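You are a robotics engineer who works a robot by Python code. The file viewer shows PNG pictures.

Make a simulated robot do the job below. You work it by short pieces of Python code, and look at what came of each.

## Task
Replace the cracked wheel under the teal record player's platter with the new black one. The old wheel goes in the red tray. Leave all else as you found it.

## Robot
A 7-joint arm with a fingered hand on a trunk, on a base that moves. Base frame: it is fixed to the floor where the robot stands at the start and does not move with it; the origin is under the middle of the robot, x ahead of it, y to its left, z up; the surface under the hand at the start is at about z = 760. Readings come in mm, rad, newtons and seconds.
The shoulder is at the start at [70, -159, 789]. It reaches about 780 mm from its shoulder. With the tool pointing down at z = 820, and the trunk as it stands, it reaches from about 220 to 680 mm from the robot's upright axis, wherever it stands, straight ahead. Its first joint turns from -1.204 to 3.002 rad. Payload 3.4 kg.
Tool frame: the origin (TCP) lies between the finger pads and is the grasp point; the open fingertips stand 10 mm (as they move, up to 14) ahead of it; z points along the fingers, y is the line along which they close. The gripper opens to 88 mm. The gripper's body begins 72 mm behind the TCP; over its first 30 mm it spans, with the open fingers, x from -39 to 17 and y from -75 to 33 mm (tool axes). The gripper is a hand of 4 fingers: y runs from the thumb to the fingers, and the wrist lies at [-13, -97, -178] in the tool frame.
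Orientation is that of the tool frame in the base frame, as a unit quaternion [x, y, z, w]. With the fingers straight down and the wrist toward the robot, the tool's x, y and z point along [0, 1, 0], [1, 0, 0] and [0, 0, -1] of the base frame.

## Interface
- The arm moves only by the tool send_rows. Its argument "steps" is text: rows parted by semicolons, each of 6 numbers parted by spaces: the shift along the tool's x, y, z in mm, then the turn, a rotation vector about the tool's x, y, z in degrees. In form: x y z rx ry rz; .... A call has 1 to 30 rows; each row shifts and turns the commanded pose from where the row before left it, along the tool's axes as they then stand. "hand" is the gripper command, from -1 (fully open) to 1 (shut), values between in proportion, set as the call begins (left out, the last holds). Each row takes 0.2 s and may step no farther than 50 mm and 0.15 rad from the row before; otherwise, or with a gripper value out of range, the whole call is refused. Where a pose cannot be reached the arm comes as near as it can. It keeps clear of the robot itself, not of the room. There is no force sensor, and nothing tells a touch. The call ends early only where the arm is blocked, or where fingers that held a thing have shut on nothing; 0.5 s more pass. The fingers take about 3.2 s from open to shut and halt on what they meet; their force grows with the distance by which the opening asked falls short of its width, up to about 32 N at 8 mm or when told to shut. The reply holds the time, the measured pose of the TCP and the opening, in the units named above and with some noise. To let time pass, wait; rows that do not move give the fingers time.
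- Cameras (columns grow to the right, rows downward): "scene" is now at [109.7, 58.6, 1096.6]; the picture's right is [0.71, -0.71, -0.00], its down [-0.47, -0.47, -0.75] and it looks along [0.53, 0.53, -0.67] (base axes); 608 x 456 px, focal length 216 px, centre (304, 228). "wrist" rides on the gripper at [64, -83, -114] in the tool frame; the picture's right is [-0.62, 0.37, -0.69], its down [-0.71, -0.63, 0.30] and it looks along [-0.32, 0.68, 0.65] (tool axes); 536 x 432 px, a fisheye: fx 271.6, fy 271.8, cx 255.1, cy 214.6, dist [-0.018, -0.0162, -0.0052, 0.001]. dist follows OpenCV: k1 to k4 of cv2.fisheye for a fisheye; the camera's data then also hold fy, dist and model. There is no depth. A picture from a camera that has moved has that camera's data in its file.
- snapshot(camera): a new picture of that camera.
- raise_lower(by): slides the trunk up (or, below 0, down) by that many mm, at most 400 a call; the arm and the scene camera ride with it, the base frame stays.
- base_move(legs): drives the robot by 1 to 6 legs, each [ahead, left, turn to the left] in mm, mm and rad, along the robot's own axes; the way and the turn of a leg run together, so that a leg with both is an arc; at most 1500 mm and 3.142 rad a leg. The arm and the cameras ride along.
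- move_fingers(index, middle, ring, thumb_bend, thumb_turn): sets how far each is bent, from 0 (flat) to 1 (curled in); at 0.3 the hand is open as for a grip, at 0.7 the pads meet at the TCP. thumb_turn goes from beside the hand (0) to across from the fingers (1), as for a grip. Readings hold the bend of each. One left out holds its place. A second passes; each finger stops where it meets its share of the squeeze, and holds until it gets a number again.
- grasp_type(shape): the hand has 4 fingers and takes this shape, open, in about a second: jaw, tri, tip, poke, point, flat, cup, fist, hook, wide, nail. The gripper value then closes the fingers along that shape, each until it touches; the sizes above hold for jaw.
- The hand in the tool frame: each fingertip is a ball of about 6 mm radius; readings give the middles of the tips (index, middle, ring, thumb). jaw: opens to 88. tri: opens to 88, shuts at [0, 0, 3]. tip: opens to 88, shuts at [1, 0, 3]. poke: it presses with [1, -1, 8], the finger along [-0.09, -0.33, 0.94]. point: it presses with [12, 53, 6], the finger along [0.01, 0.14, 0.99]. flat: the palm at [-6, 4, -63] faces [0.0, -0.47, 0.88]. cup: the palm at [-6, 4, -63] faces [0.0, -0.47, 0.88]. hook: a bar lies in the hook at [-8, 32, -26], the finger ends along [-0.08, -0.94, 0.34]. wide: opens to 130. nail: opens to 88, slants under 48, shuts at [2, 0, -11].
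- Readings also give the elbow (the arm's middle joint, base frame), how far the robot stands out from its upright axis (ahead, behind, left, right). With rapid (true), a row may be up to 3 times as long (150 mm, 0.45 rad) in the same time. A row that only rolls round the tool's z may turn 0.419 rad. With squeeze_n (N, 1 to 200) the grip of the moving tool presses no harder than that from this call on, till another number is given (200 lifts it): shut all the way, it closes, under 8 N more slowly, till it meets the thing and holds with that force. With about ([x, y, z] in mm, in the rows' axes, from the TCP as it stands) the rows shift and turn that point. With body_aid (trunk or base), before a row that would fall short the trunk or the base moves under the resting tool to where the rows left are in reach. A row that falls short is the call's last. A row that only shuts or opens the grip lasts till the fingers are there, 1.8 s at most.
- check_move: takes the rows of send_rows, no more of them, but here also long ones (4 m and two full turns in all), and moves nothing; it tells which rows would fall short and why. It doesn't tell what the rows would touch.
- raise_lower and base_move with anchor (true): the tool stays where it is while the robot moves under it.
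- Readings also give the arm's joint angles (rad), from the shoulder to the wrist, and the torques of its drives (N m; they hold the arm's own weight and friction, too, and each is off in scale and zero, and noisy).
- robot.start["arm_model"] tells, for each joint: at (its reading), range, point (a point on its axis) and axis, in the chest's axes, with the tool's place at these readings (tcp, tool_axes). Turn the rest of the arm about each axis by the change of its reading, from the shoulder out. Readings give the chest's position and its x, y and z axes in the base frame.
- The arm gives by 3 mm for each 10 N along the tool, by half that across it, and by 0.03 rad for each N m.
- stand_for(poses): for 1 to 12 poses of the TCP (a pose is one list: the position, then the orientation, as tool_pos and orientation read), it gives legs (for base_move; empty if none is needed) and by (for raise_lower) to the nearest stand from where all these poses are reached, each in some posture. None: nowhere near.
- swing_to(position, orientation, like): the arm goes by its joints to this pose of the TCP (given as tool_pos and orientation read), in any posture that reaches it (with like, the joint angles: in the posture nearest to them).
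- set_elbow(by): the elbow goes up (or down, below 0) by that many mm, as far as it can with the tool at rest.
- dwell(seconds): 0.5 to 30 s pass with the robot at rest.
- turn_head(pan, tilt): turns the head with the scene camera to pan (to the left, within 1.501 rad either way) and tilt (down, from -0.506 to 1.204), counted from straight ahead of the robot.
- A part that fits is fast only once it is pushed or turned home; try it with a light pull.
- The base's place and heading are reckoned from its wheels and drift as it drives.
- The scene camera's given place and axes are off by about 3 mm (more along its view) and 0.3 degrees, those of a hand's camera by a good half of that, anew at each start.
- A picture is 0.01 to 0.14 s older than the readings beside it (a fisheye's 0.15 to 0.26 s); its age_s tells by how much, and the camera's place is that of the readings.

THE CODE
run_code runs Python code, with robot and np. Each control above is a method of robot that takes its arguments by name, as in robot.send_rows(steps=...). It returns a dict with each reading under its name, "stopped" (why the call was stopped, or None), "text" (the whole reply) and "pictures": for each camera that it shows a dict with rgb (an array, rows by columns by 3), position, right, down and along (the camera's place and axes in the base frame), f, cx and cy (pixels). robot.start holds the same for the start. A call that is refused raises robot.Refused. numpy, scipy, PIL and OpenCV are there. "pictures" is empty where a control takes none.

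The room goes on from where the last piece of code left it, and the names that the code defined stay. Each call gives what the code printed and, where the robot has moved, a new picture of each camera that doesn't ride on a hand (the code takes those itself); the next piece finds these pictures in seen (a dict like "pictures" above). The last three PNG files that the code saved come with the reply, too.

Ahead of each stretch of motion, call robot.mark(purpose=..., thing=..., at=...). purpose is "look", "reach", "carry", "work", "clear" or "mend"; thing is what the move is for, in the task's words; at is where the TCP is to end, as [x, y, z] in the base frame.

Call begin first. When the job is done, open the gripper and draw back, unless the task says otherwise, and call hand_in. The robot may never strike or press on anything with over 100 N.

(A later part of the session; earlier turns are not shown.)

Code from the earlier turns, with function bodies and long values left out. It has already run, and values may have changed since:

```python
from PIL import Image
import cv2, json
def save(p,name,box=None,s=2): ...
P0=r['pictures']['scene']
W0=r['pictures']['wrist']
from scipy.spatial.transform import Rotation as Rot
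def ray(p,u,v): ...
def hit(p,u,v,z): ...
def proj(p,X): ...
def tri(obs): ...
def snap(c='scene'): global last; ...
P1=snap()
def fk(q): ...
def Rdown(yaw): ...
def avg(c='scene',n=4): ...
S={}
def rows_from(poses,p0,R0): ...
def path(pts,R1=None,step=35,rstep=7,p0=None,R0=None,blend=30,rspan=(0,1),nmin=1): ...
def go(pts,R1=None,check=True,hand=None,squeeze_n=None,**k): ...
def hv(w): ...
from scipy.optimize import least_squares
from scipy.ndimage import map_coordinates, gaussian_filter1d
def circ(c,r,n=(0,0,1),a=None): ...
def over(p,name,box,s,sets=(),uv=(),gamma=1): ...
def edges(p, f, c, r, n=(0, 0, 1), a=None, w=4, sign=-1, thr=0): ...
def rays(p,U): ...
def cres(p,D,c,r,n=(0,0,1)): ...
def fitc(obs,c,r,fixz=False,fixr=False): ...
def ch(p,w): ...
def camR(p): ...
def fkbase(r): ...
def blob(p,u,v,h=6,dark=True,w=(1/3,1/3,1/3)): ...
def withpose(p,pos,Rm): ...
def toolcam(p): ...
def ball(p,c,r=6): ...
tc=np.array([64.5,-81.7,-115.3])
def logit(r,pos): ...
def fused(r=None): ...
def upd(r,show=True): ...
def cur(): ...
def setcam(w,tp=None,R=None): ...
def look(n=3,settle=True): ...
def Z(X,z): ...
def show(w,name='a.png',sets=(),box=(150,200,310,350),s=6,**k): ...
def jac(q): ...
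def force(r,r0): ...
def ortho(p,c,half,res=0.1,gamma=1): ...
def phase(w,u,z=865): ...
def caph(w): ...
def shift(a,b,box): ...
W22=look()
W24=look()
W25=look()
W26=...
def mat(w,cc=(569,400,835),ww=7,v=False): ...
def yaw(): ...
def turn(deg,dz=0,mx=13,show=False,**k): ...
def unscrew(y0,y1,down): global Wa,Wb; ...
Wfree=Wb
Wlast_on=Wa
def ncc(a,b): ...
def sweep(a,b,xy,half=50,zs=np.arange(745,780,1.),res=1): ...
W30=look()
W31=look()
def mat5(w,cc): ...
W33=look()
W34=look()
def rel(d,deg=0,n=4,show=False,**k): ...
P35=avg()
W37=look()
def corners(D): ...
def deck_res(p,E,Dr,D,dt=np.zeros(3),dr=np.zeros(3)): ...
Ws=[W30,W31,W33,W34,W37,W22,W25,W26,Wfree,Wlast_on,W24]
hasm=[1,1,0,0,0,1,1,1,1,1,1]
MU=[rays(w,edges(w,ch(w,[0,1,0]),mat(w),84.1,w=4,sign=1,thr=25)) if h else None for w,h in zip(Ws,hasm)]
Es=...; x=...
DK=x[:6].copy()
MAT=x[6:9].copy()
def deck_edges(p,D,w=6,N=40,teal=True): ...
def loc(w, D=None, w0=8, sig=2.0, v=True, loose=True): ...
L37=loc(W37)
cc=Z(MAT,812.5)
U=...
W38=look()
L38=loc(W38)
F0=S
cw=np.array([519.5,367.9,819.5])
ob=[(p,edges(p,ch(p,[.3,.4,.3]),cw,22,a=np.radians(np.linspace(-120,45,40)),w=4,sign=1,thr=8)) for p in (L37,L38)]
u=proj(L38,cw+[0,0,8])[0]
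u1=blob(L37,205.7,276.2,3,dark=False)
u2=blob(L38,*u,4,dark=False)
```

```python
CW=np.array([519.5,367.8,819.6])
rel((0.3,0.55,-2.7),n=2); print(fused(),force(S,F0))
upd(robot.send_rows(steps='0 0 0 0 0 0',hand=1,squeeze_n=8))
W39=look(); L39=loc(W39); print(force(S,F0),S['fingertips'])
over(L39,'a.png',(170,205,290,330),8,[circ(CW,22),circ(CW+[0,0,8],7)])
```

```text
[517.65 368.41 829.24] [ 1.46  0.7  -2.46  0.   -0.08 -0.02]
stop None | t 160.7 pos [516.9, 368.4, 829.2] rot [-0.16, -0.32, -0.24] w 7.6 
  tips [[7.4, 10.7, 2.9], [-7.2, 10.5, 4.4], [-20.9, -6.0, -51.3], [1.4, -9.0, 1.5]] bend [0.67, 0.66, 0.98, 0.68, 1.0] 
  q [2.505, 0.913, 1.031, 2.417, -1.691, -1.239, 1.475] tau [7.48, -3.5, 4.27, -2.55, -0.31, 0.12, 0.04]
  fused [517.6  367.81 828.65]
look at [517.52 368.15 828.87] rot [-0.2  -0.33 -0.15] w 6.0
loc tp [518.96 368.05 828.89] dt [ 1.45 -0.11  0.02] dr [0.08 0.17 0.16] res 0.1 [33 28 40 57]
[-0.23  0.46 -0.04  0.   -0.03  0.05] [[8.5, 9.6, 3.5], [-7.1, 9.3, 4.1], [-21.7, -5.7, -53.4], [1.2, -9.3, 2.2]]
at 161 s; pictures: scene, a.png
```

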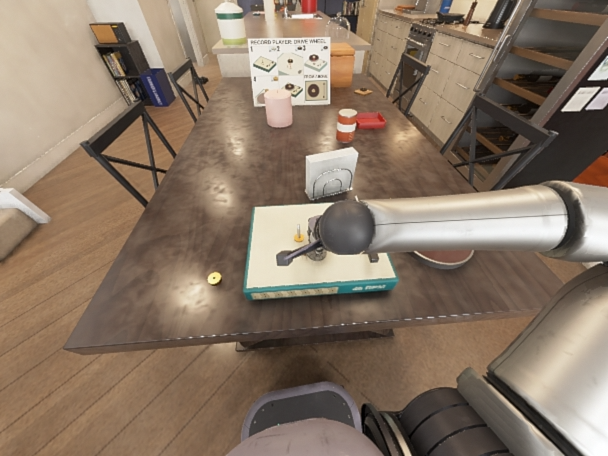

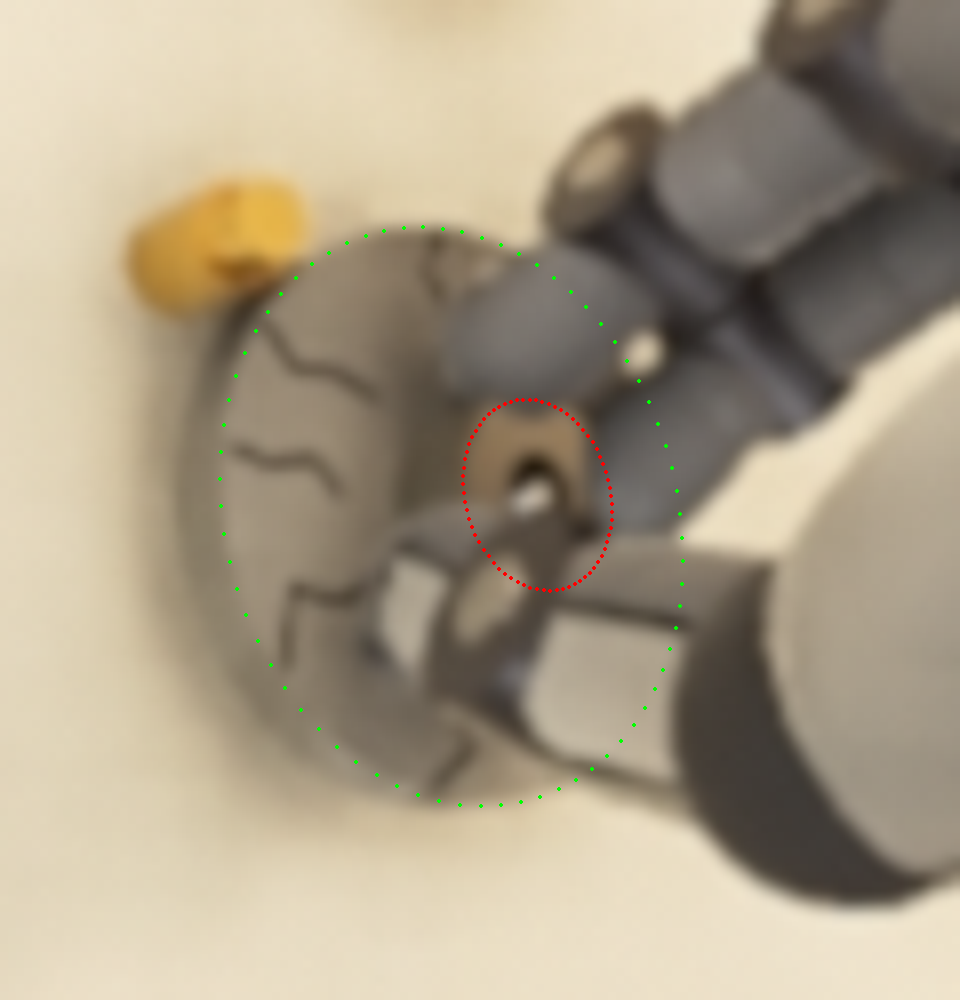

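```python
robot.mark(purpose='carry',thing="cracked wheel",at=[518,368,880])
rel((0,0,7),n=4); print(fused(),force(S,F0))
W40=look(); L40=loc(W40); print(force(S,F0),S['fingertips'])
dz=L40['tp']-L39['tp']
over(L40,'a.png',(170,205,290,330),8,[circ(CW+dz,22),circ(CW+dz+[0,0,8],7)])
```

```text
[516.55 368.71 836.66] [-1.97 -0.06  2.29  0.03 -0.01  0.05]
look at [516.73 368.28 836.83] rot [-0.2  -0.33 -0.14] w 6.6
loc tp [518.34 368.24 836.93] dt [ 1.61 -0.04  0.1 ] dr [0.11 0.28 0.16] res 0.09 [35 24 43 57]
[-0.36  0.54  0.34  0.03 -0.02  0.04] [[7.7, 9.5, 3.1], [-8.0, 10.7, 2.0], [-21.1, -3.6, -54.8], [0.3, -8.7, 1.7]]
at 163 s; pictures: scene, a.png
```

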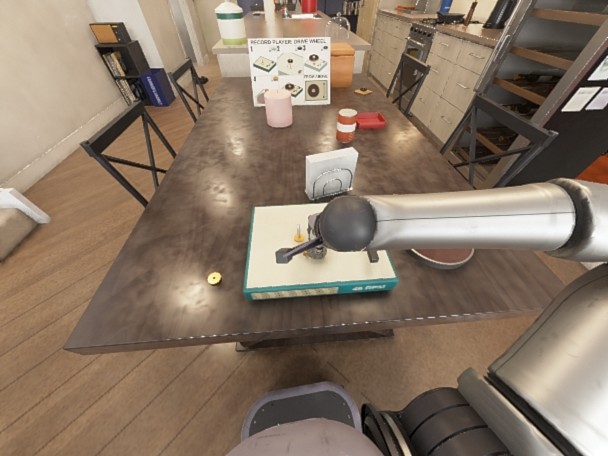

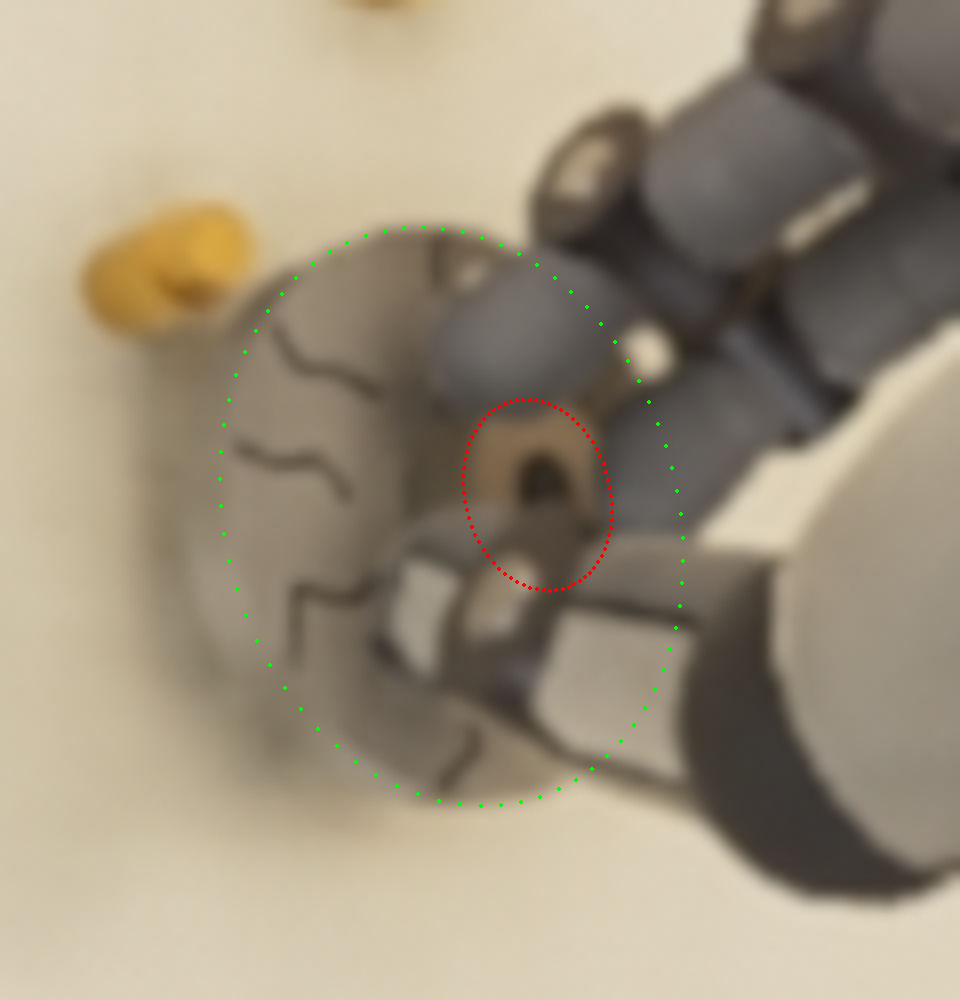

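```python
rel((0,0,45),n=8)
W41=look(); L41=loc(W41); print(force(S,F0),S['fingertips'],S['width'])
dz=L41['tp']-L39['tp']
over(L41,'a.png',(150,170,290,330),6,[circ(CW+dz,22),circ(CW+dz+[0,0,8],7),circ(CW+[0,0,8],2),circ(CW-[0,0,6],2)])
robot.mark(purpose='look',thing="way to the red tray",at=[517,368,882])
upd(robot.turn_head(pan=-1.1,tilt=0.7),False); P41=avg(); save(P41,'b.png')
```

```text
look at [515.99 368.77 880.5 ] rot [-0.2  -0.34 -0.13] w 6.0
loc tp [517.71 367.81 880.21] dt [ 1.72 -0.95 -0.29] dr [0.29 0.28 0.16] res 0.08 [35 11 51 58]
[ 0.93 -0.45  0.16  0.1   0.1   0.06] [[7.1, 8.3, 2.8], [-7.0, 10.7, 5.1], [-21.1, -3.6, -54.8], [0.3, -8.7, 1.7]] 6.0
at 167 s; pictures: scene, a.png, b.png
```

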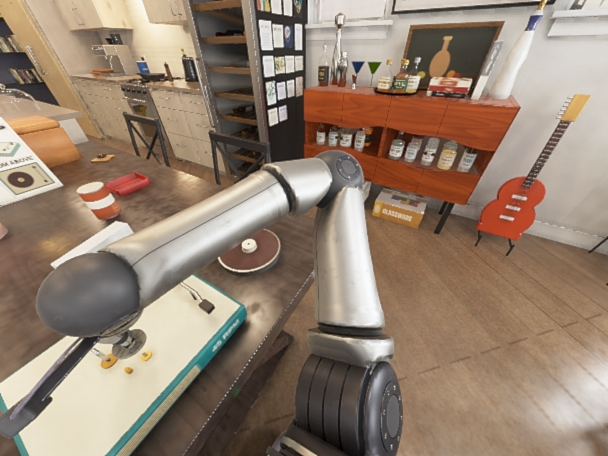

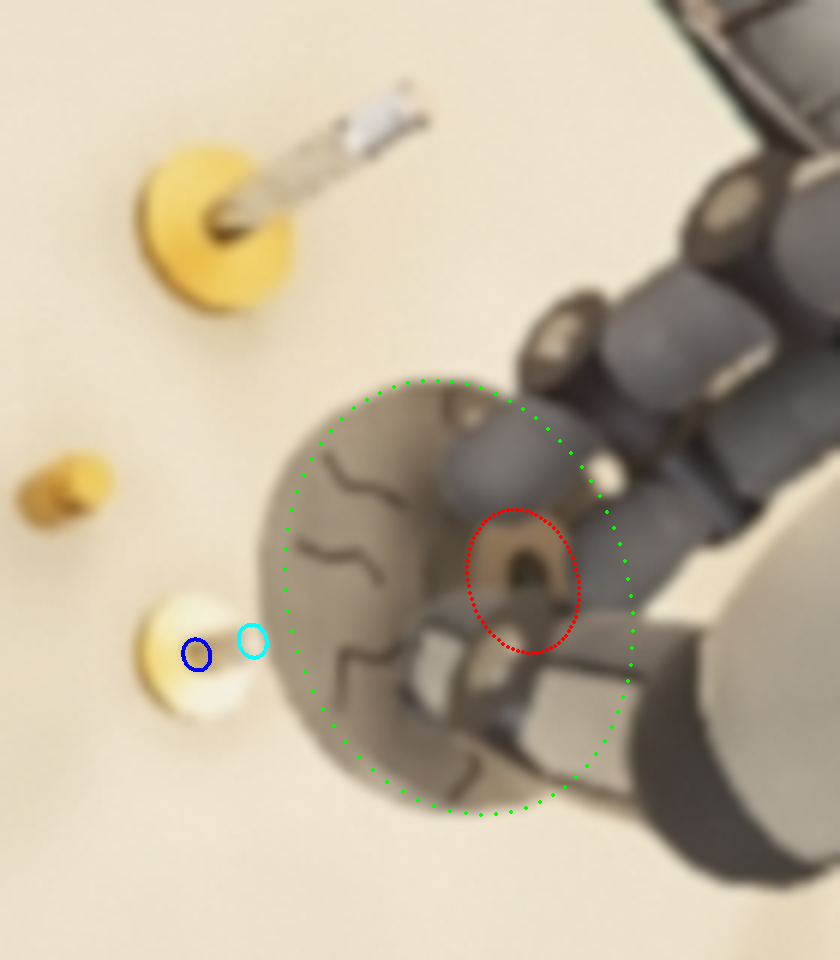

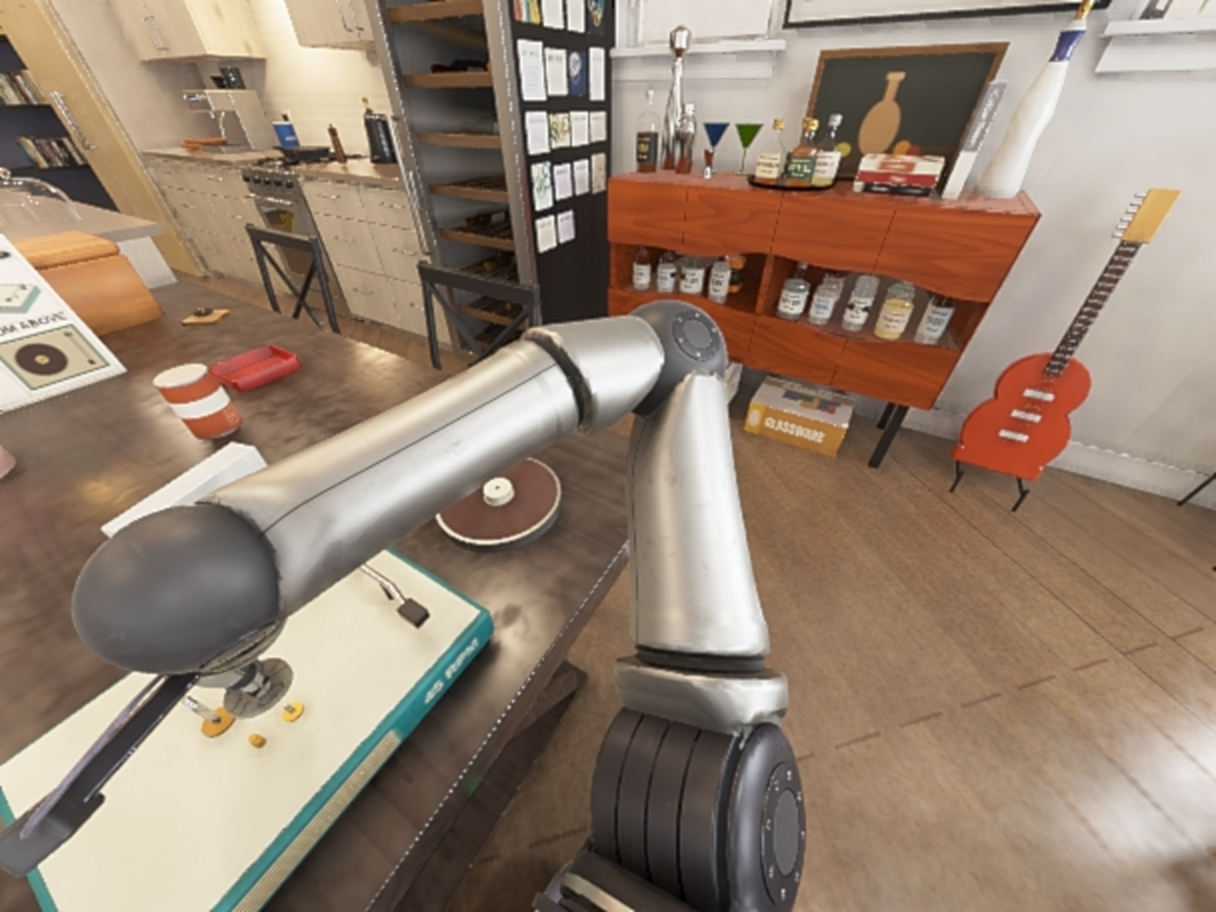

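```python
print('left chair',tri([(P0,290,87),(P1,105,168),(P35,82,143)]),tri([(P0,340,80),(P1,171,153),(P35,142,102)]))
zc=tri([(P0,290,87),(P1,105,168),(P35,82,143)])[0][2]
for n,(p,u,v,z) in dict(c1far=(P41,210,132,zc),c1near=(P41,269,143,zc),c2far=(P41,124,113,zc),c2near=(P41,159,119,zc),
  sbleg=(P41,437,233,0),box1=(P41,372,215,0),box2=(P41,417,228,0),guitar=(P41,476,245,0),guitar2=(P41,508,255,0),wall=(P41,560,243,0),
  fridge1=(P1,528,305,0),fridge2=(P1,478,258,0),fridge3=(P1,552,307,0),kitchen=(P1,455,222,0),kitchen2=(P41,205,165,0),chairfoot=(P1,424,292,0),
  tedge=(P41,100,143,760),tedge2=(P41,215,182,760)).items():
    print(n,hit(p,u,v,z))
print('tray',tri([(P35,371,119),(P1,347,184),(P0,556,154),(P41,128,181)]))
print('new wheel',tri([(P35,364,89),(P1,364,167.5),(P0,603,134),(P41,102,156)]))
over(P35,'a.png',(330,30,608,260),4); over(P1,'b.png',(370,120,608,340),4); save(W0,'c.png')
print(S['elbow'],S['stands out'])
```

```text
left chair (array([909.29, 959.95, 912.41]), [array([-0.5,  0.6]), array([ 0.5, -1.1]), array([0.3, 0.6])]) (array([1218.85,  899.81,  916.67]), [array([0.4, 0.6]), array([-0.9,  0.3]), array([-0.1, -1.3])])
c1far [1074.46 -370.74  912.41]
c1near [ 746.34 -369.21  912.41]
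c2far [1809.29 -417.01  912.41]
c2near [1497.64 -419.02  912.41]
sbleg [ -182.09 -1362.65     0.  ]
box1 [  371.95 -1370.7      0.  ]
box2 [  -23.98 -1357.1      0.  ]
guitar [ -464.87 -1342.56     0.  ]
guitar2 [ -672.34 -1325.87     0.  ]
wall [-1073.04 -1673.32     0.  ]
fridge1 [ 1349.26 -1279.23     0.  ]
fridge2 [ 1859.68 -1236.28     0.  ]
fridge3 [ 1354.3  -1420.09     0.  ]
kitchen [ 2567.36 -1350.75     0.  ]
kitchen2 [ 2626.81 -1487.       0.  ]
chairfoot [1368.74 -646.69    0.  ]
tedge [1945.36 -272.13  760.  ]
tedge2 [ 946.3 -214.9  760. ]
tray (array([1263.39,  -39.82,  777.57]), [array([-0.3, -0.9]), array([-0.3,  0.2]), array([-1.8,  1.4]), array([ 0.8, -1.1])])
new wheel (array([1718.15, -166.64,  765.64]), [array([-0.1, -0.2]), array([-0.4, -0.1]), array([-2.4,  2.2]), array([-0. , -1.7])])
[304.8, 88.9, 1063.4] [438.0, 242.0, 250.0, 435.0]
at 167 s; pictures: a.png, b.png, c.png
```

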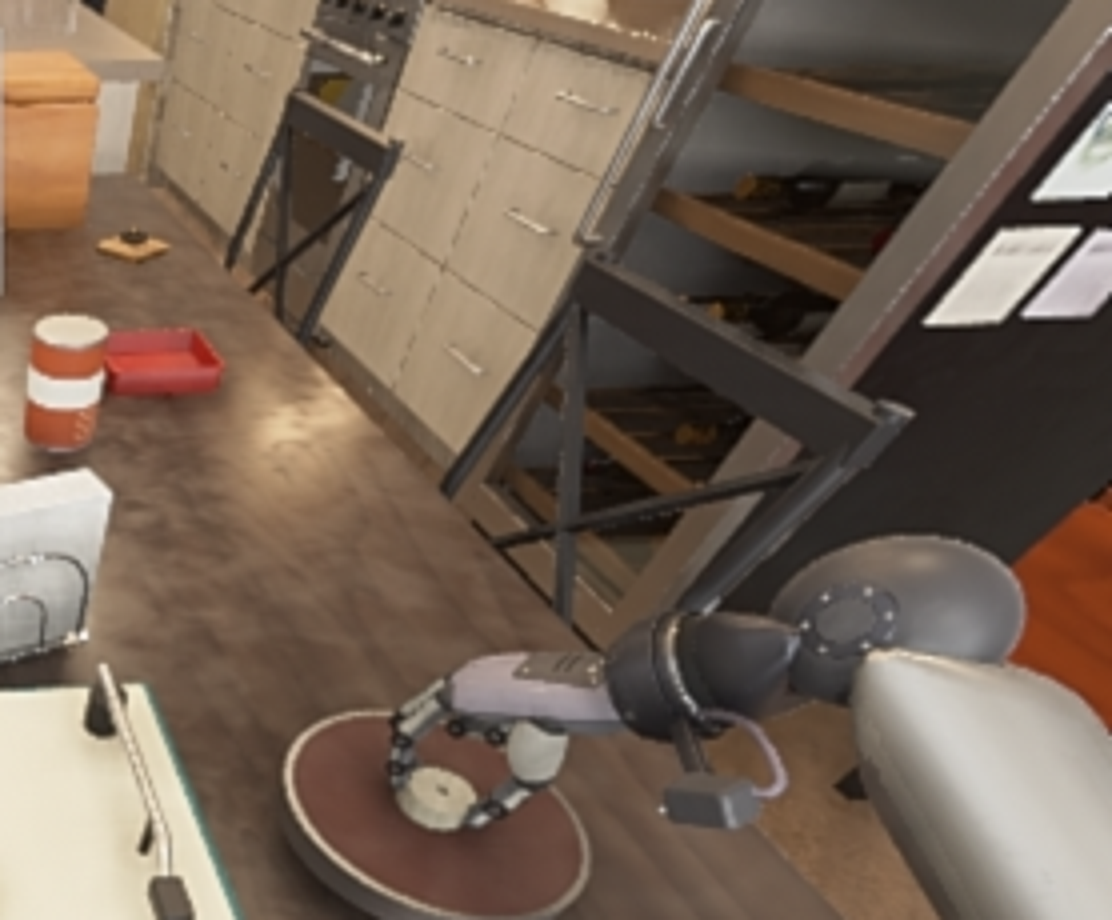

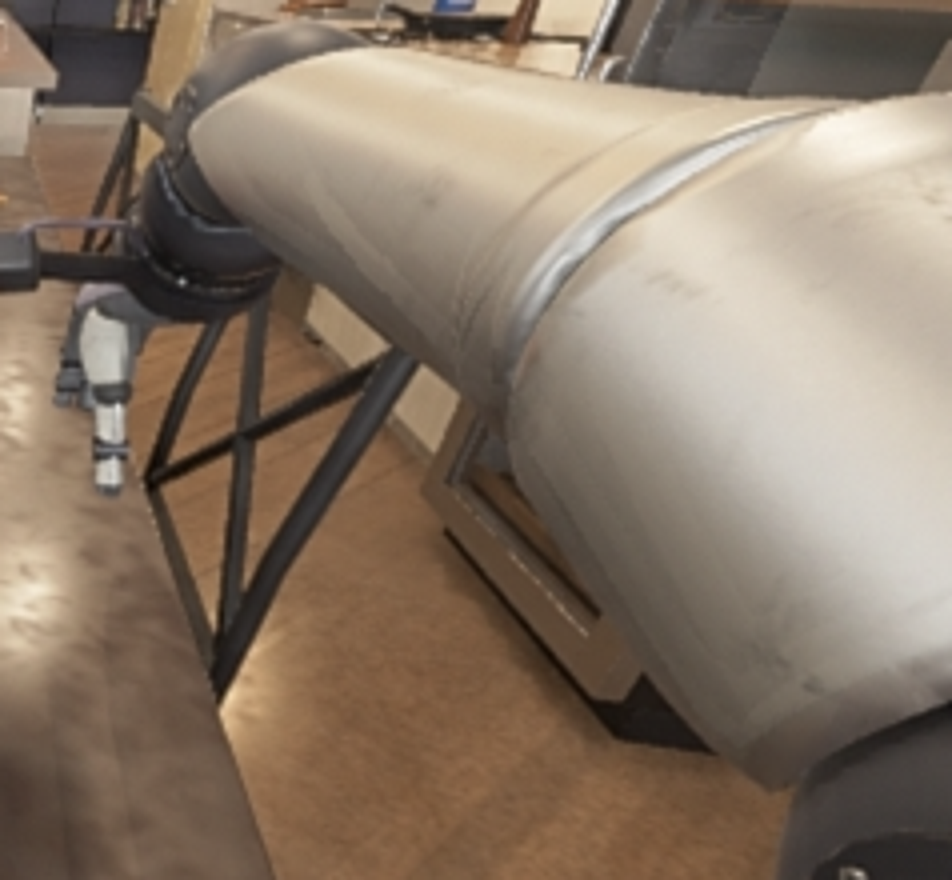

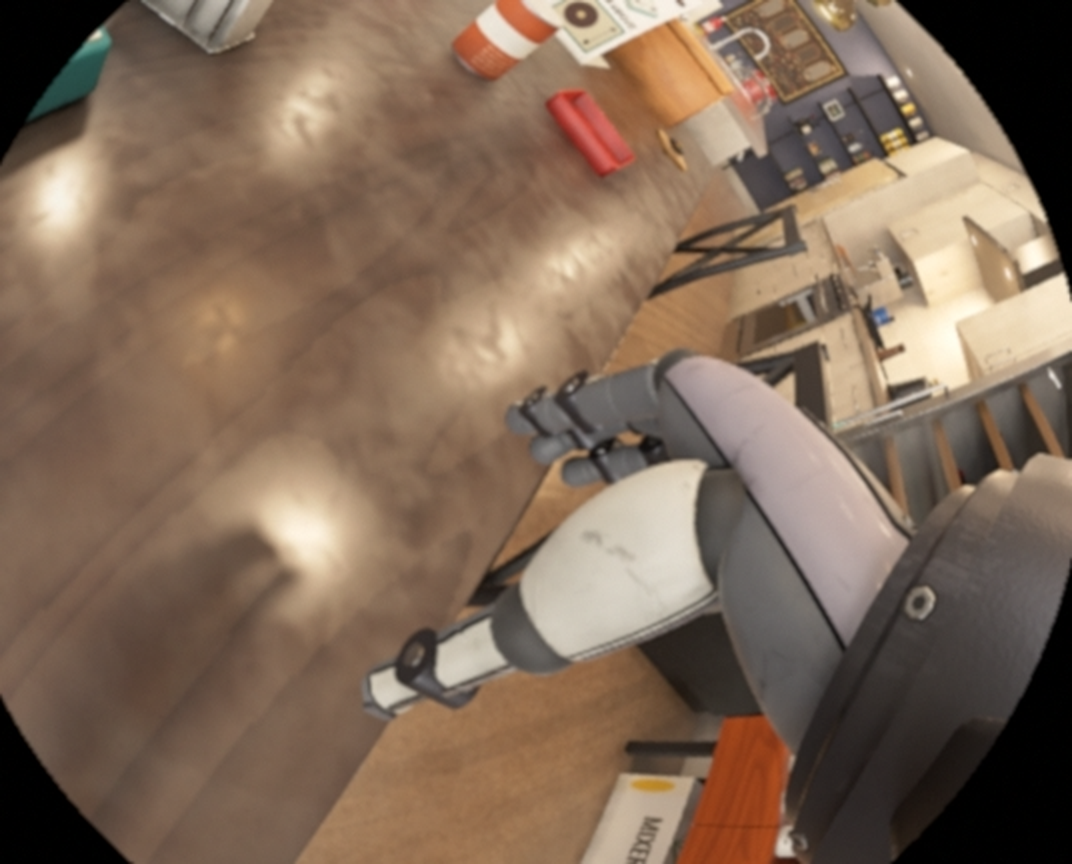

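```python
STAND1=list(S['robot x, y, heading'])
robot.mark(purpose='carry',thing="cracked wheel to the red tray",at=[650,-340,1060])
upd(robot.raise_lower(by=180),False); print(S['stopped'],S['tool_pos'],S['width'])
upd(robot.base_move(legs=[[-97,-650,0],[0,-850,1.577]]),False); print(S['text'])
P42=avg(); save(P42,'a.png'); W42=look(settle=False); save(W42,'b.png')
```

```text
None [516.5, 368.5, 1059.1] 4.4
time_s: 177.9
tool_pos: [670.6, -400.6, 1061.1]
orientation: [-0.003, 1.0, 0.002, 0.002]
width: 4.5
shape: tri
bend: [0.67, 0.66, 1.0, 0.69, 1.0]
fingertips: [[7.7, 11.1, 3.7], [-7.0, 10.7, 5.1], [-21.1, -3.6, -54.8], [0.1, -7.5, 2.7]]
joint angles: [2.581, 0.908, 1.127, 2.325, -1.513, -1.312, 1.356]
joint torques: [7.57, -2.41, 3.84, -2.73, -0.39, -0.01, -0.02]
elbow: [951.1, -609.8, 1242.7]
trunk travel left (down, up): [-711.0, 129.0]
robot x, y, heading: [592.7, -796.6, 1.578]
stands out: [438.0, 242.0, 253.0, 434.0]
chest position: [593.2, -795.2, 1087.7]
chest axes: [[-0.0063, 1.0, -0.0001], [-1.0, -0.0063, 0.0009], [0.0009, 0.0002, 1.0]]
head pan, tilt: [-1.101, 0.7]
cut short: leg 2
look at [ 671.67 -400.19 1060.16] rot [-0.3  -0.26 90.42] w 4.5
at 178 s; pictures: scene, a.png, b.png
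```

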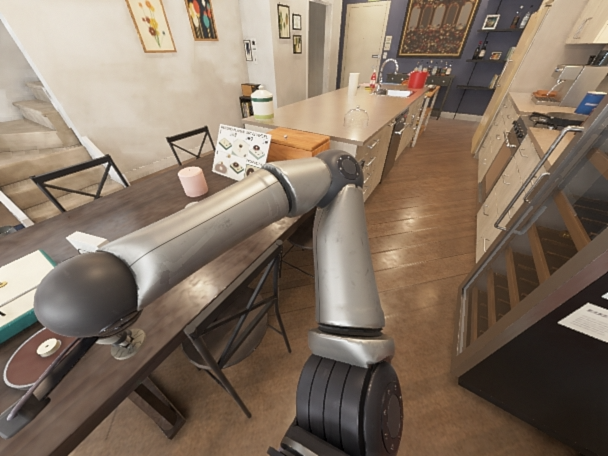

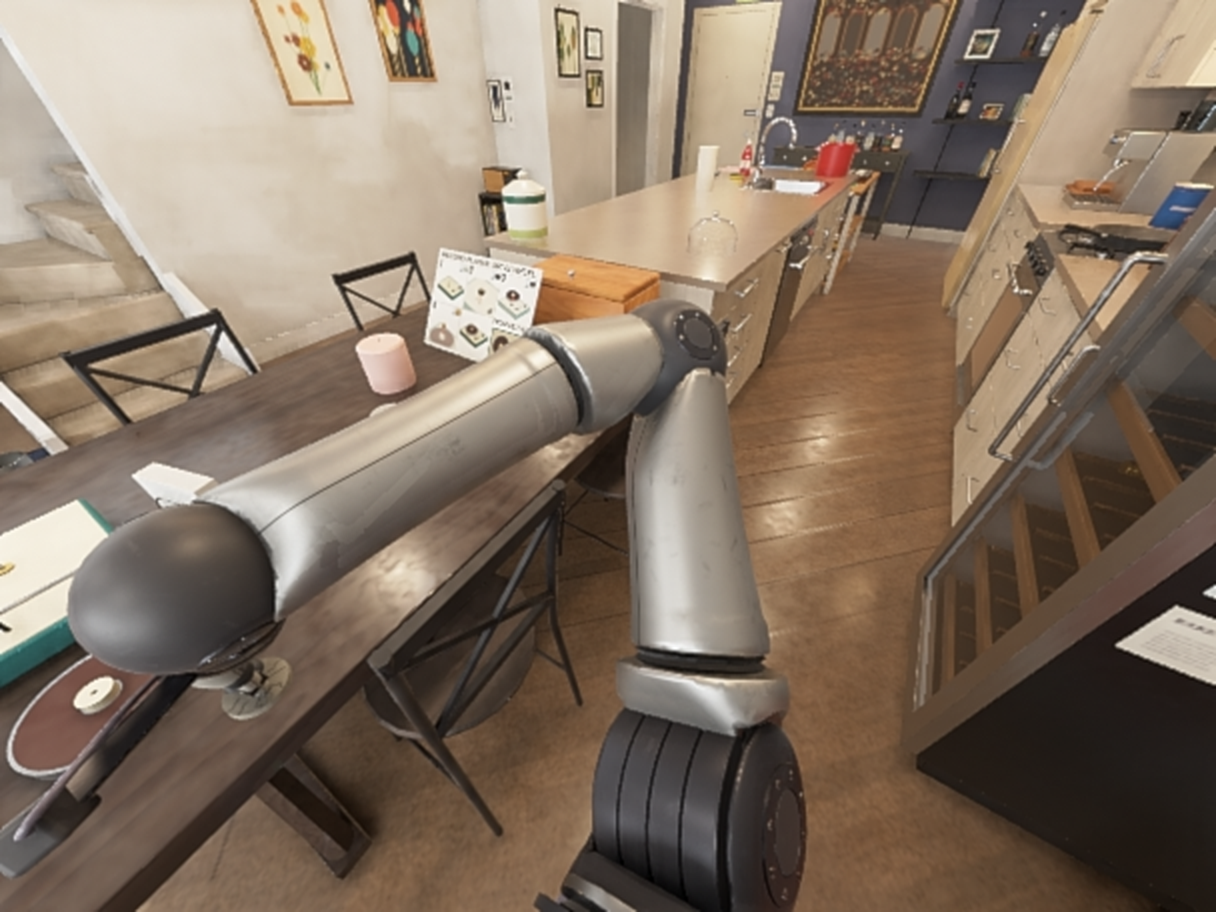

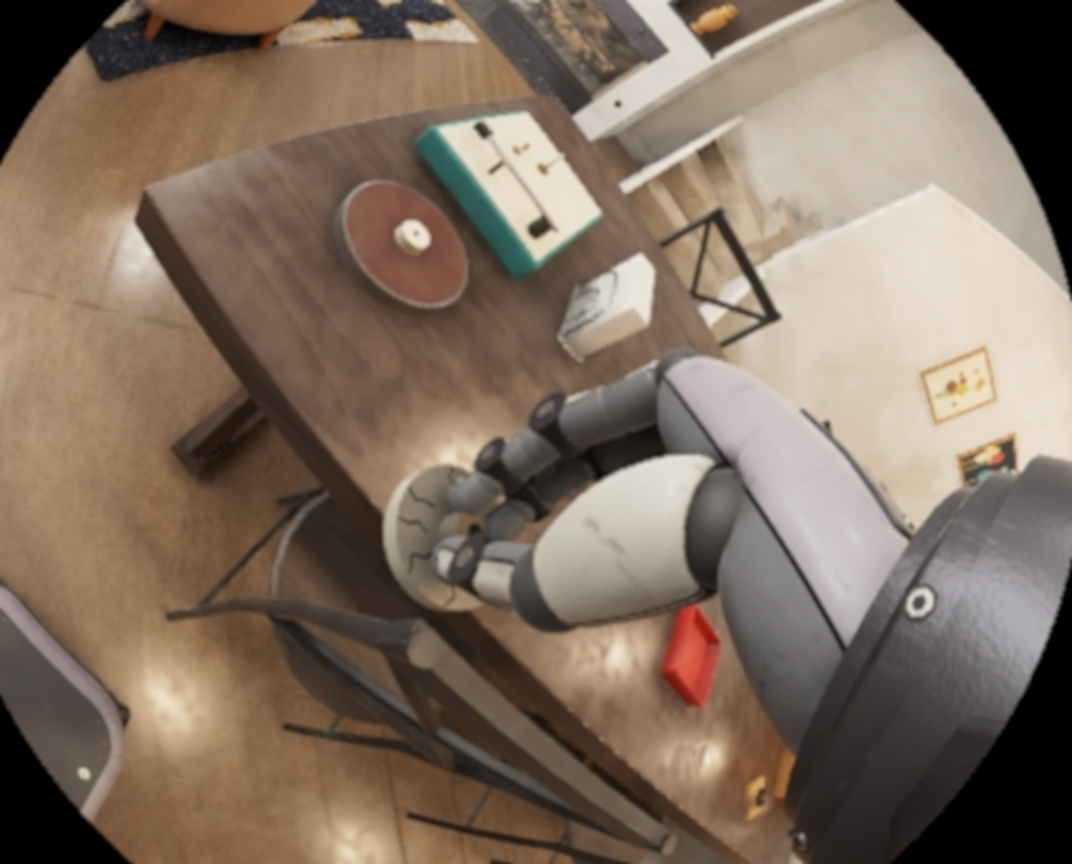

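```python
a=cv2.resize(W41['rgb'][215:325,180:290],None,fx=5,fy=5,interpolation=cv2.INTER_CUBIC); b=cv2.resize(W42['rgb'][215:325,180:290],None,fx=5,fy=5,interpolation=cv2.INTER_CUBIC)
Image.fromarray(np.hstack([a,b])).save('a.png')
over(P42,'b.png',(205,118,280,190),14)
for n,(p,u,v,z) in dict(c1footN=(P42,249.5,417,0),c1footF=(P42,290,352,0),c1postN=(P42,191,331,915),c1postF=(P42,280,241,915),fridge=(P42,459,384,0),plat=(P42,48,347,796),platW=(W42,208,117,796),tc=(W42,73,94,760),
    c1footNw=(W42,84,308,0),c1footFw=(W42,142,363,0),c2footNw=(W42,204,408,0),c1postNw=(W42,210,320,915),c1postFw=(W42,333,421,915),tray=(W42,346,328,775),wheel=(W42,380,397,772),basecorner=(W42,60,362,200)).items():
    print(n,hit(p,u,v,z))
```

```text
c1footN [ 733.97 -369.39    0.  ]
c1footF [1081.38 -398.2     0.  ]
c1postN [ 747.42 -383.2   915.  ]
c1postF [1083.   -404.38  915.  ]
fridge [ 1361.89 -1290.33    -0.  ]
plat [566.32  -5.   796.  ]
platW [569.88   7.88 796.  ]
tc [ 358.56 -207.18  760.  ]
c1footNw [ 738.45 -365.63    0.  ]
c1footFw [1083.78 -398.14    0.  ]
c2footNw [1494.76 -438.45    0.  ]
c1postNw [ 754.81 -377.68  915.  ]
c1postFw [1093.45 -410.21  915.  ]
tray [1274.85  -79.56  775.  ]
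wheel [1713.36 -194.37  772.  ]
basecorner [ 753.63 -606.76  200.  ]
at 178 s; pictures: a.png, b.png
```

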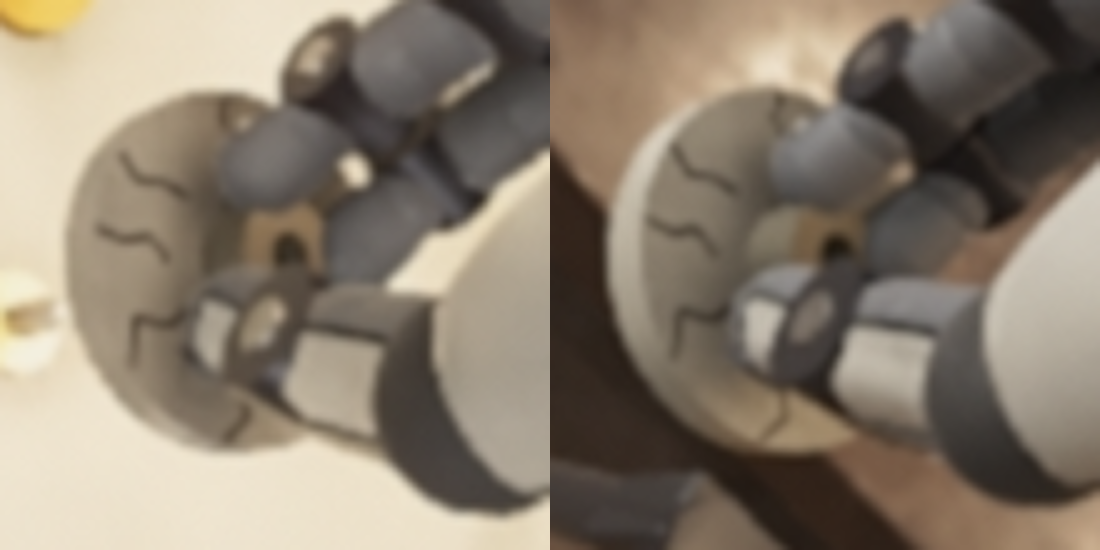

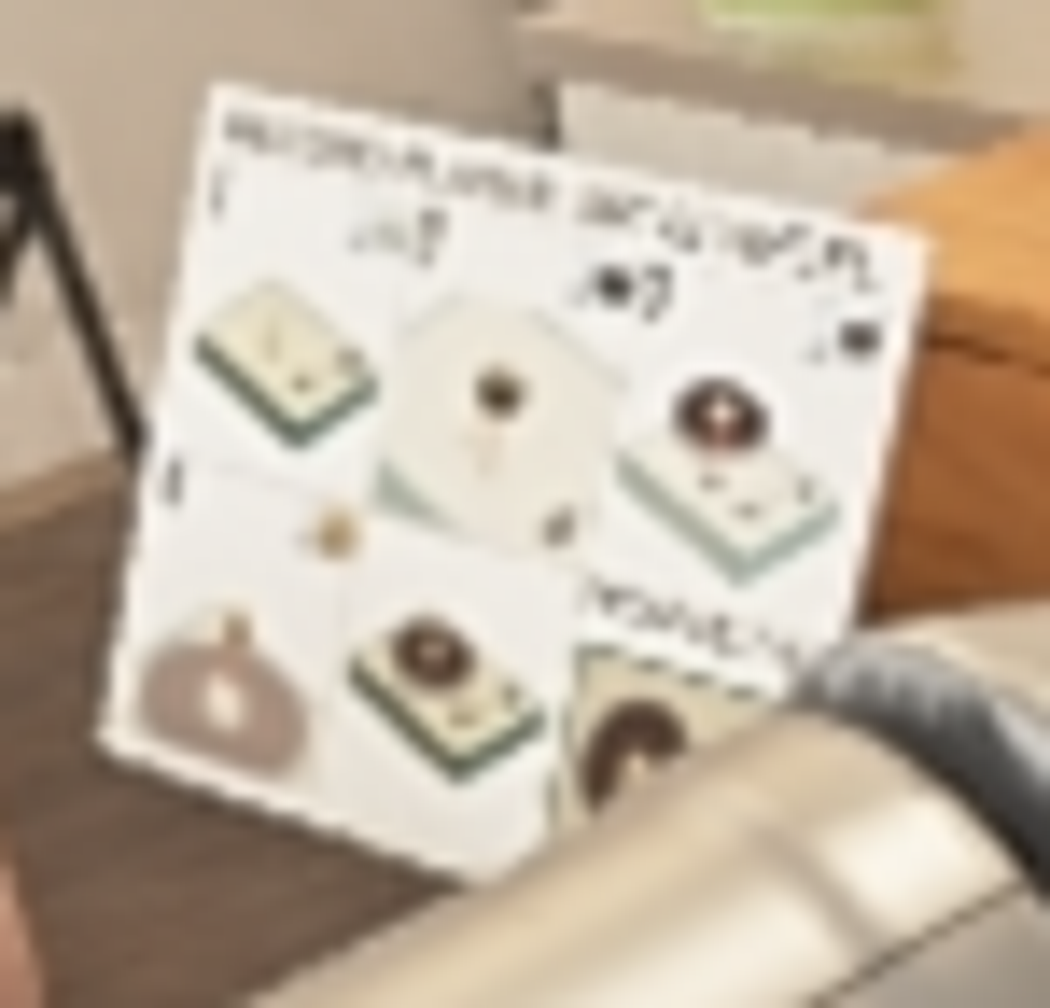

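```python
robot.mark(purpose='carry',thing="cracked wheel to the red tray",at=[1275,-80,985])
r=go([(618,-165,985)],Rdown(100))
upd(robot.base_move(legs=[[78,-657,0]]),False); print(S['text'])
upd(robot.turn_head(pan=-0.25,tilt=0.8),False)
P43=avg(); save(P43,'a.png'); W43=look(settle=False); save(W43,'b.png')
```

```text
check: every row is in reach
fingertips at the last pose, as now bent (base frame): [[608.0, -157.0, 983.0], [622.0, -154.0, 982.0], [638.0, -165.0, 1041.0], [618.0, -173.0, 983.0]]
stop None | t 181.1 pos [616.0, -163.2, 985.5] rot [0.21, -0.25, 99.98] w 5.7 
  tips [[7.7, 11.1, 3.7], [-7.0, 10.7, 5.1], [-21.1, -3.6, -54.8], [0.1, -7.5, 2.7]] bend [0.67, 0.66, 1.0, 0.69, 1.0] 
  q [2.039, 0.41, 1.089, 1.344, -1.546, -0.915, 0.813] tau [14.89, 0.4, 5.13, -2.14, -0.12, 0.15, 0.0]
  fused [ 616.56 -163.27  985.7 ]
time_s: 185.0
tool_pos: [1277.6, -74.7, 986.1]
orientation: [-0.091, 0.996, 0.002, -0.002]
width: 5.8
shape: tri
bend: [0.67, 0.66, 1.0, 0.69, 1.0]
fingertips: [[7.7, 11.1, 3.7], [-6.6, 9.8, 2.3], [-21.1, -3.6, -54.8], [0.0, -9.0, 3.7]]
joint angles: [2.04, 0.41, 1.089, 1.347, -1.546, -0.915, 0.815]
joint torques: [14.11, 0.25, 5.08, -2.28, -0.16, 0.22, 0.0]
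elbow: [1497.7, -390.6, 1195.2]
trunk travel left (down, up): [-711.0, 129.0]
robot x, y, heading: [1254.5, -707.2, 1.582]
stands out: [676.0, 252.0, 251.0, 325.0]
chest position: [1255.9, -705.0, 1088.4]
chest axes: [[-0.0105, 0.9999, -0.001], [-0.9999, -0.0105, 0.0013], [0.0013, 0.001, 1.0]]
head pan, tilt: [-1.101, 0.7]
look at [1276.94  -74.82  986.61] rot [  0.02  -0.24 100.36] w 5.8
at 187 s; pictures: scene, a.png, b.png
```

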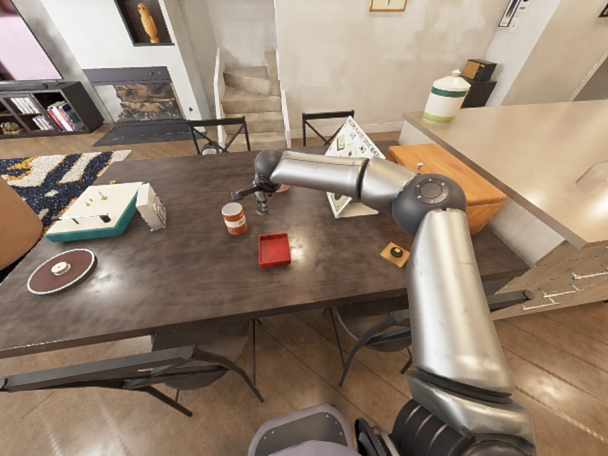

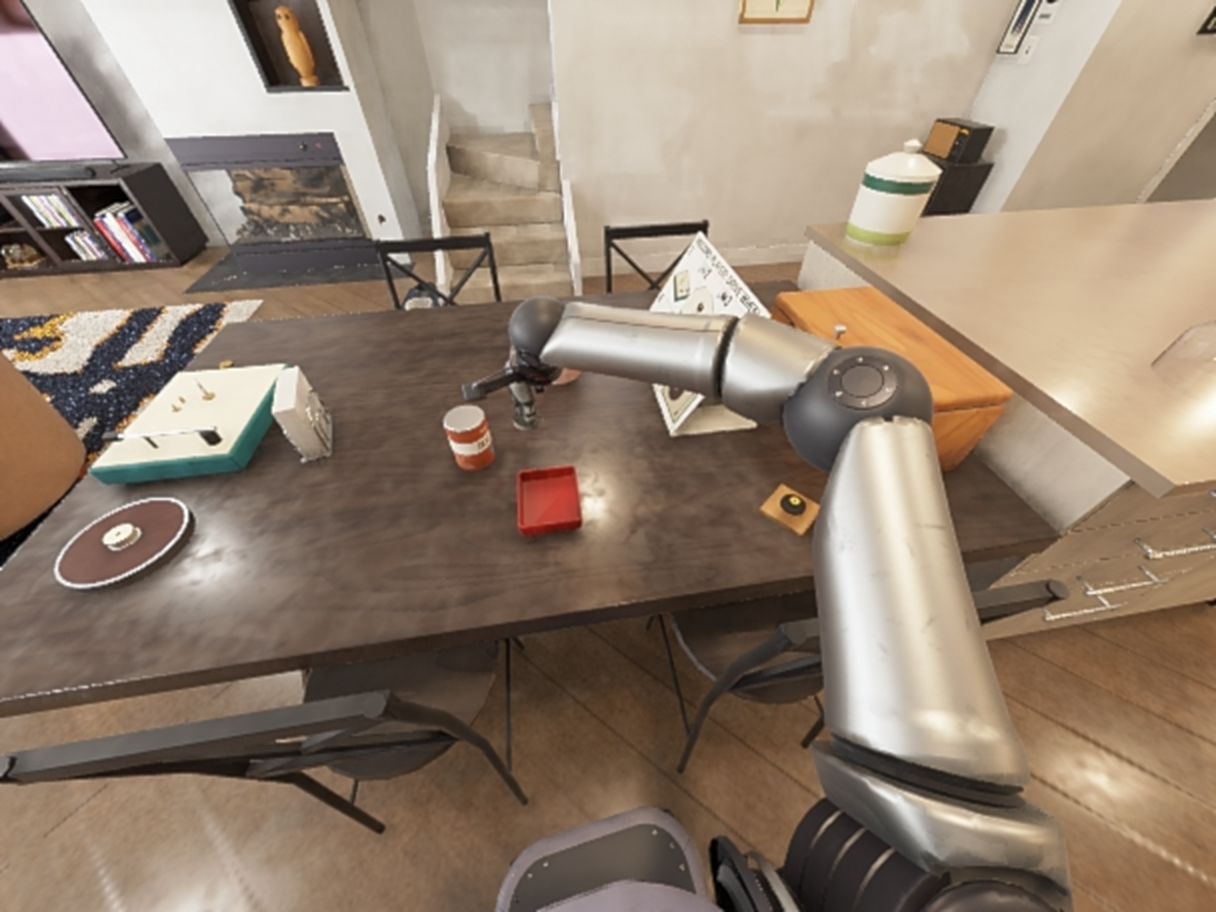

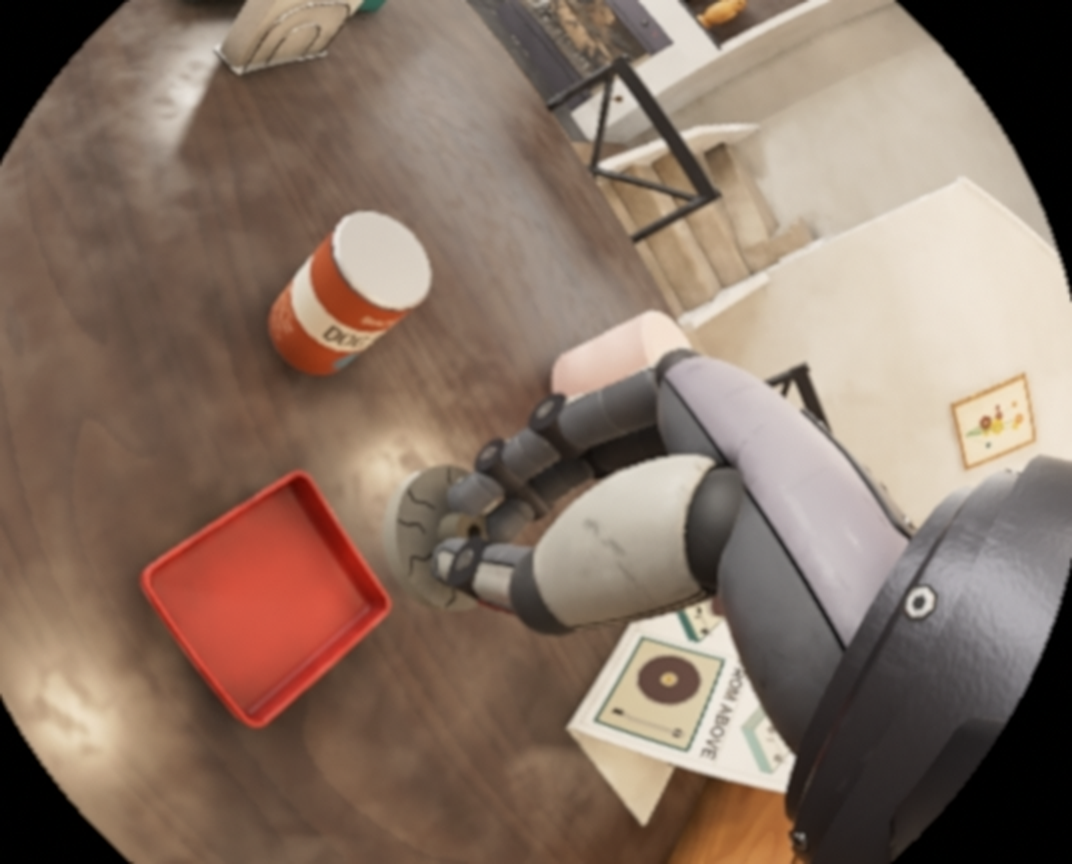

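```python
T=[tri([(W43,*a),(P43,*b)]) for a,b in (((150,237),(259,236)),((72,289),(259.5,266)),((127,361),(290,262)),((194,302),(286.5,233.5)))]
for t in T: print(t)
TR=np.mean([t[0] for t in T],0); print(TR)
NW=hit(P43,396.3,251,768); print(NW)
print('chair2 post',hit(P43,391,316,915),hit(P43,527,294,915))
over(P43,'a.png',(375,235,415,272),22)
c=go([(TR[0],TR[1],784)],Rdown(100),check='only')
```

```text
(array([1240.35,   -5.09,  786.08]), [array([-1.1, -0.9]), array([ 0.4, -0.2])])
(array([1228.69, -125.96,  765.11]), [array([-1.8, -1.9]), array([ 0.9, -0.3])])
(array([1334.65, -135.07,  768.83]), [array([-3.3, -1.5]), array([ 1. , -0.8])])
(array([1344.03,  -12.42,  783.02]), [array([-2. , -0.5]), array([ 0.4, -0.6])])
[1286.93  -69.63  775.76]
[1715.73 -181.33  768.  ]
chair2 post [1505.1  -434.46  915.  ] [1843.65 -463.67  915.  ]
check: every row is in reach
fingertips at the last pose, as now bent (base frame): [[1278.0, -61.0, 781.0], [1292.0, -59.0, 781.0], [1308.0, -70.0, 839.0], [1288.0, -79.0, 781.0]]
at 187 s; pictures: scene, a.png
```

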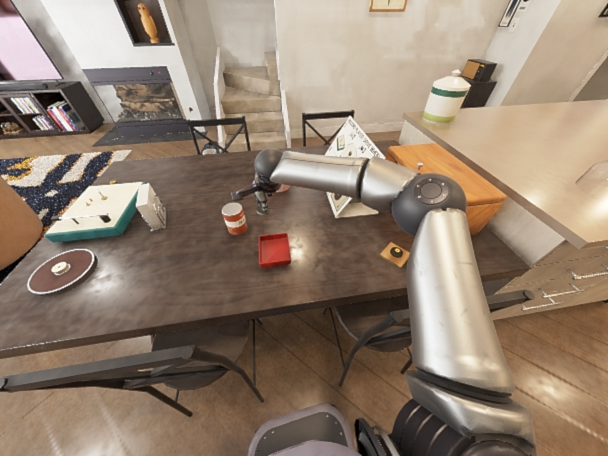

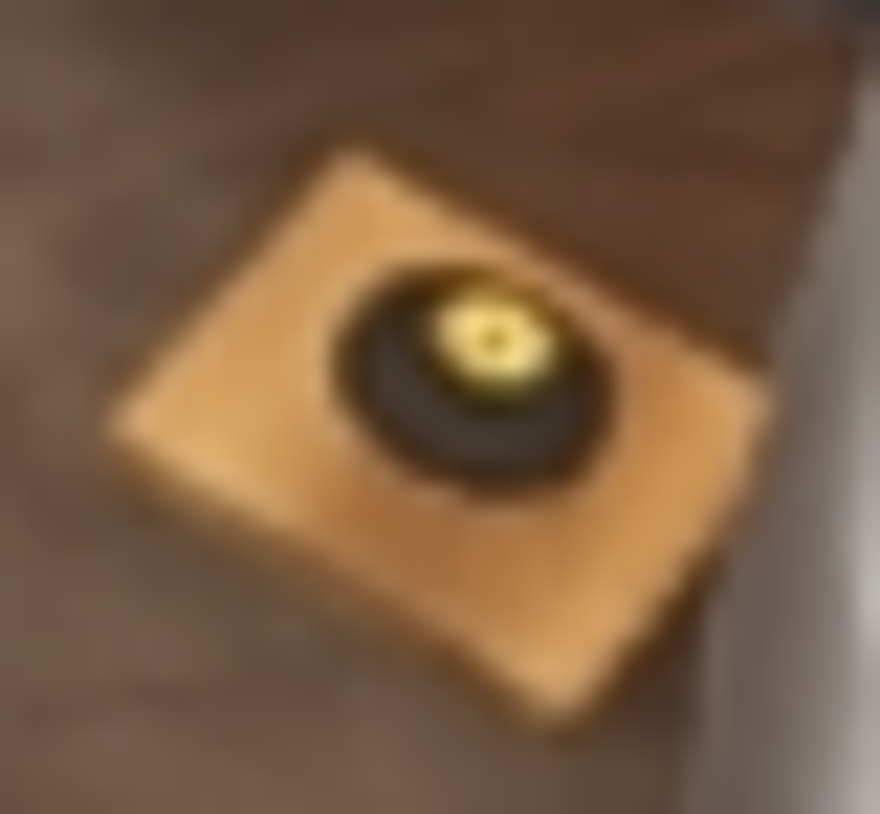

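```python
TR=np.mean([hit(W43,*a,788) for a in ((150,237),(72,289),(127,361),(194,302))],0); print(TR)
robot.mark(purpose='carry',thing="cracked wheel to the red tray",at=[float(TR[0]),float(TR[1]),779])
r=go([(TR[0],TR[1],880),(TR[0],TR[1],787)],Rdown(100),check=False,step=28); F0=S; print(S['elbow'])
rel((0,0,779-fused()[2]),n=4); f=force(S,F0); print(fused(),f)
if f[2]>-3: rel((0,0,-2),n=2); f=force(S,F0); print(fused(),f)
W44=look(settle=False); save(W44,'a.png')
```

```text
[1287.75  -70.52  788.  ]
stop None | t 189.1 pos [1287.8, -71.3, 788.6] rot [0.33, -0.14, 99.87] w 6.6 
  tips [[7.7, 11.1, 3.7], [-6.8, 8.9, 3.5], [-21.1, -3.6, -54.8], [1.0, -9.3, 3.0]] bend [0.67, 0.67, 1.0, 0.68, 1.0] 
  q [1.703, 0.342, 0.911, 1.269, -1.908, -0.597, 1.119] tau [14.7, -0.36, 4.33, -1.7, -0.21, 0.17, 0.05]
  fused [1288.03  -70.73  788.29]
[1481.8, -363.8, 1106.4]
[1287.76  -71.32  780.37] [ 1.13  0.52 -5.11  0.05  0.02 -0.  ]
look at [1287.63  -71.8   780.74] rot [ 0.23 -0.22 99.79] w 5.2
at 190 s; pictures: scene, a.png
```

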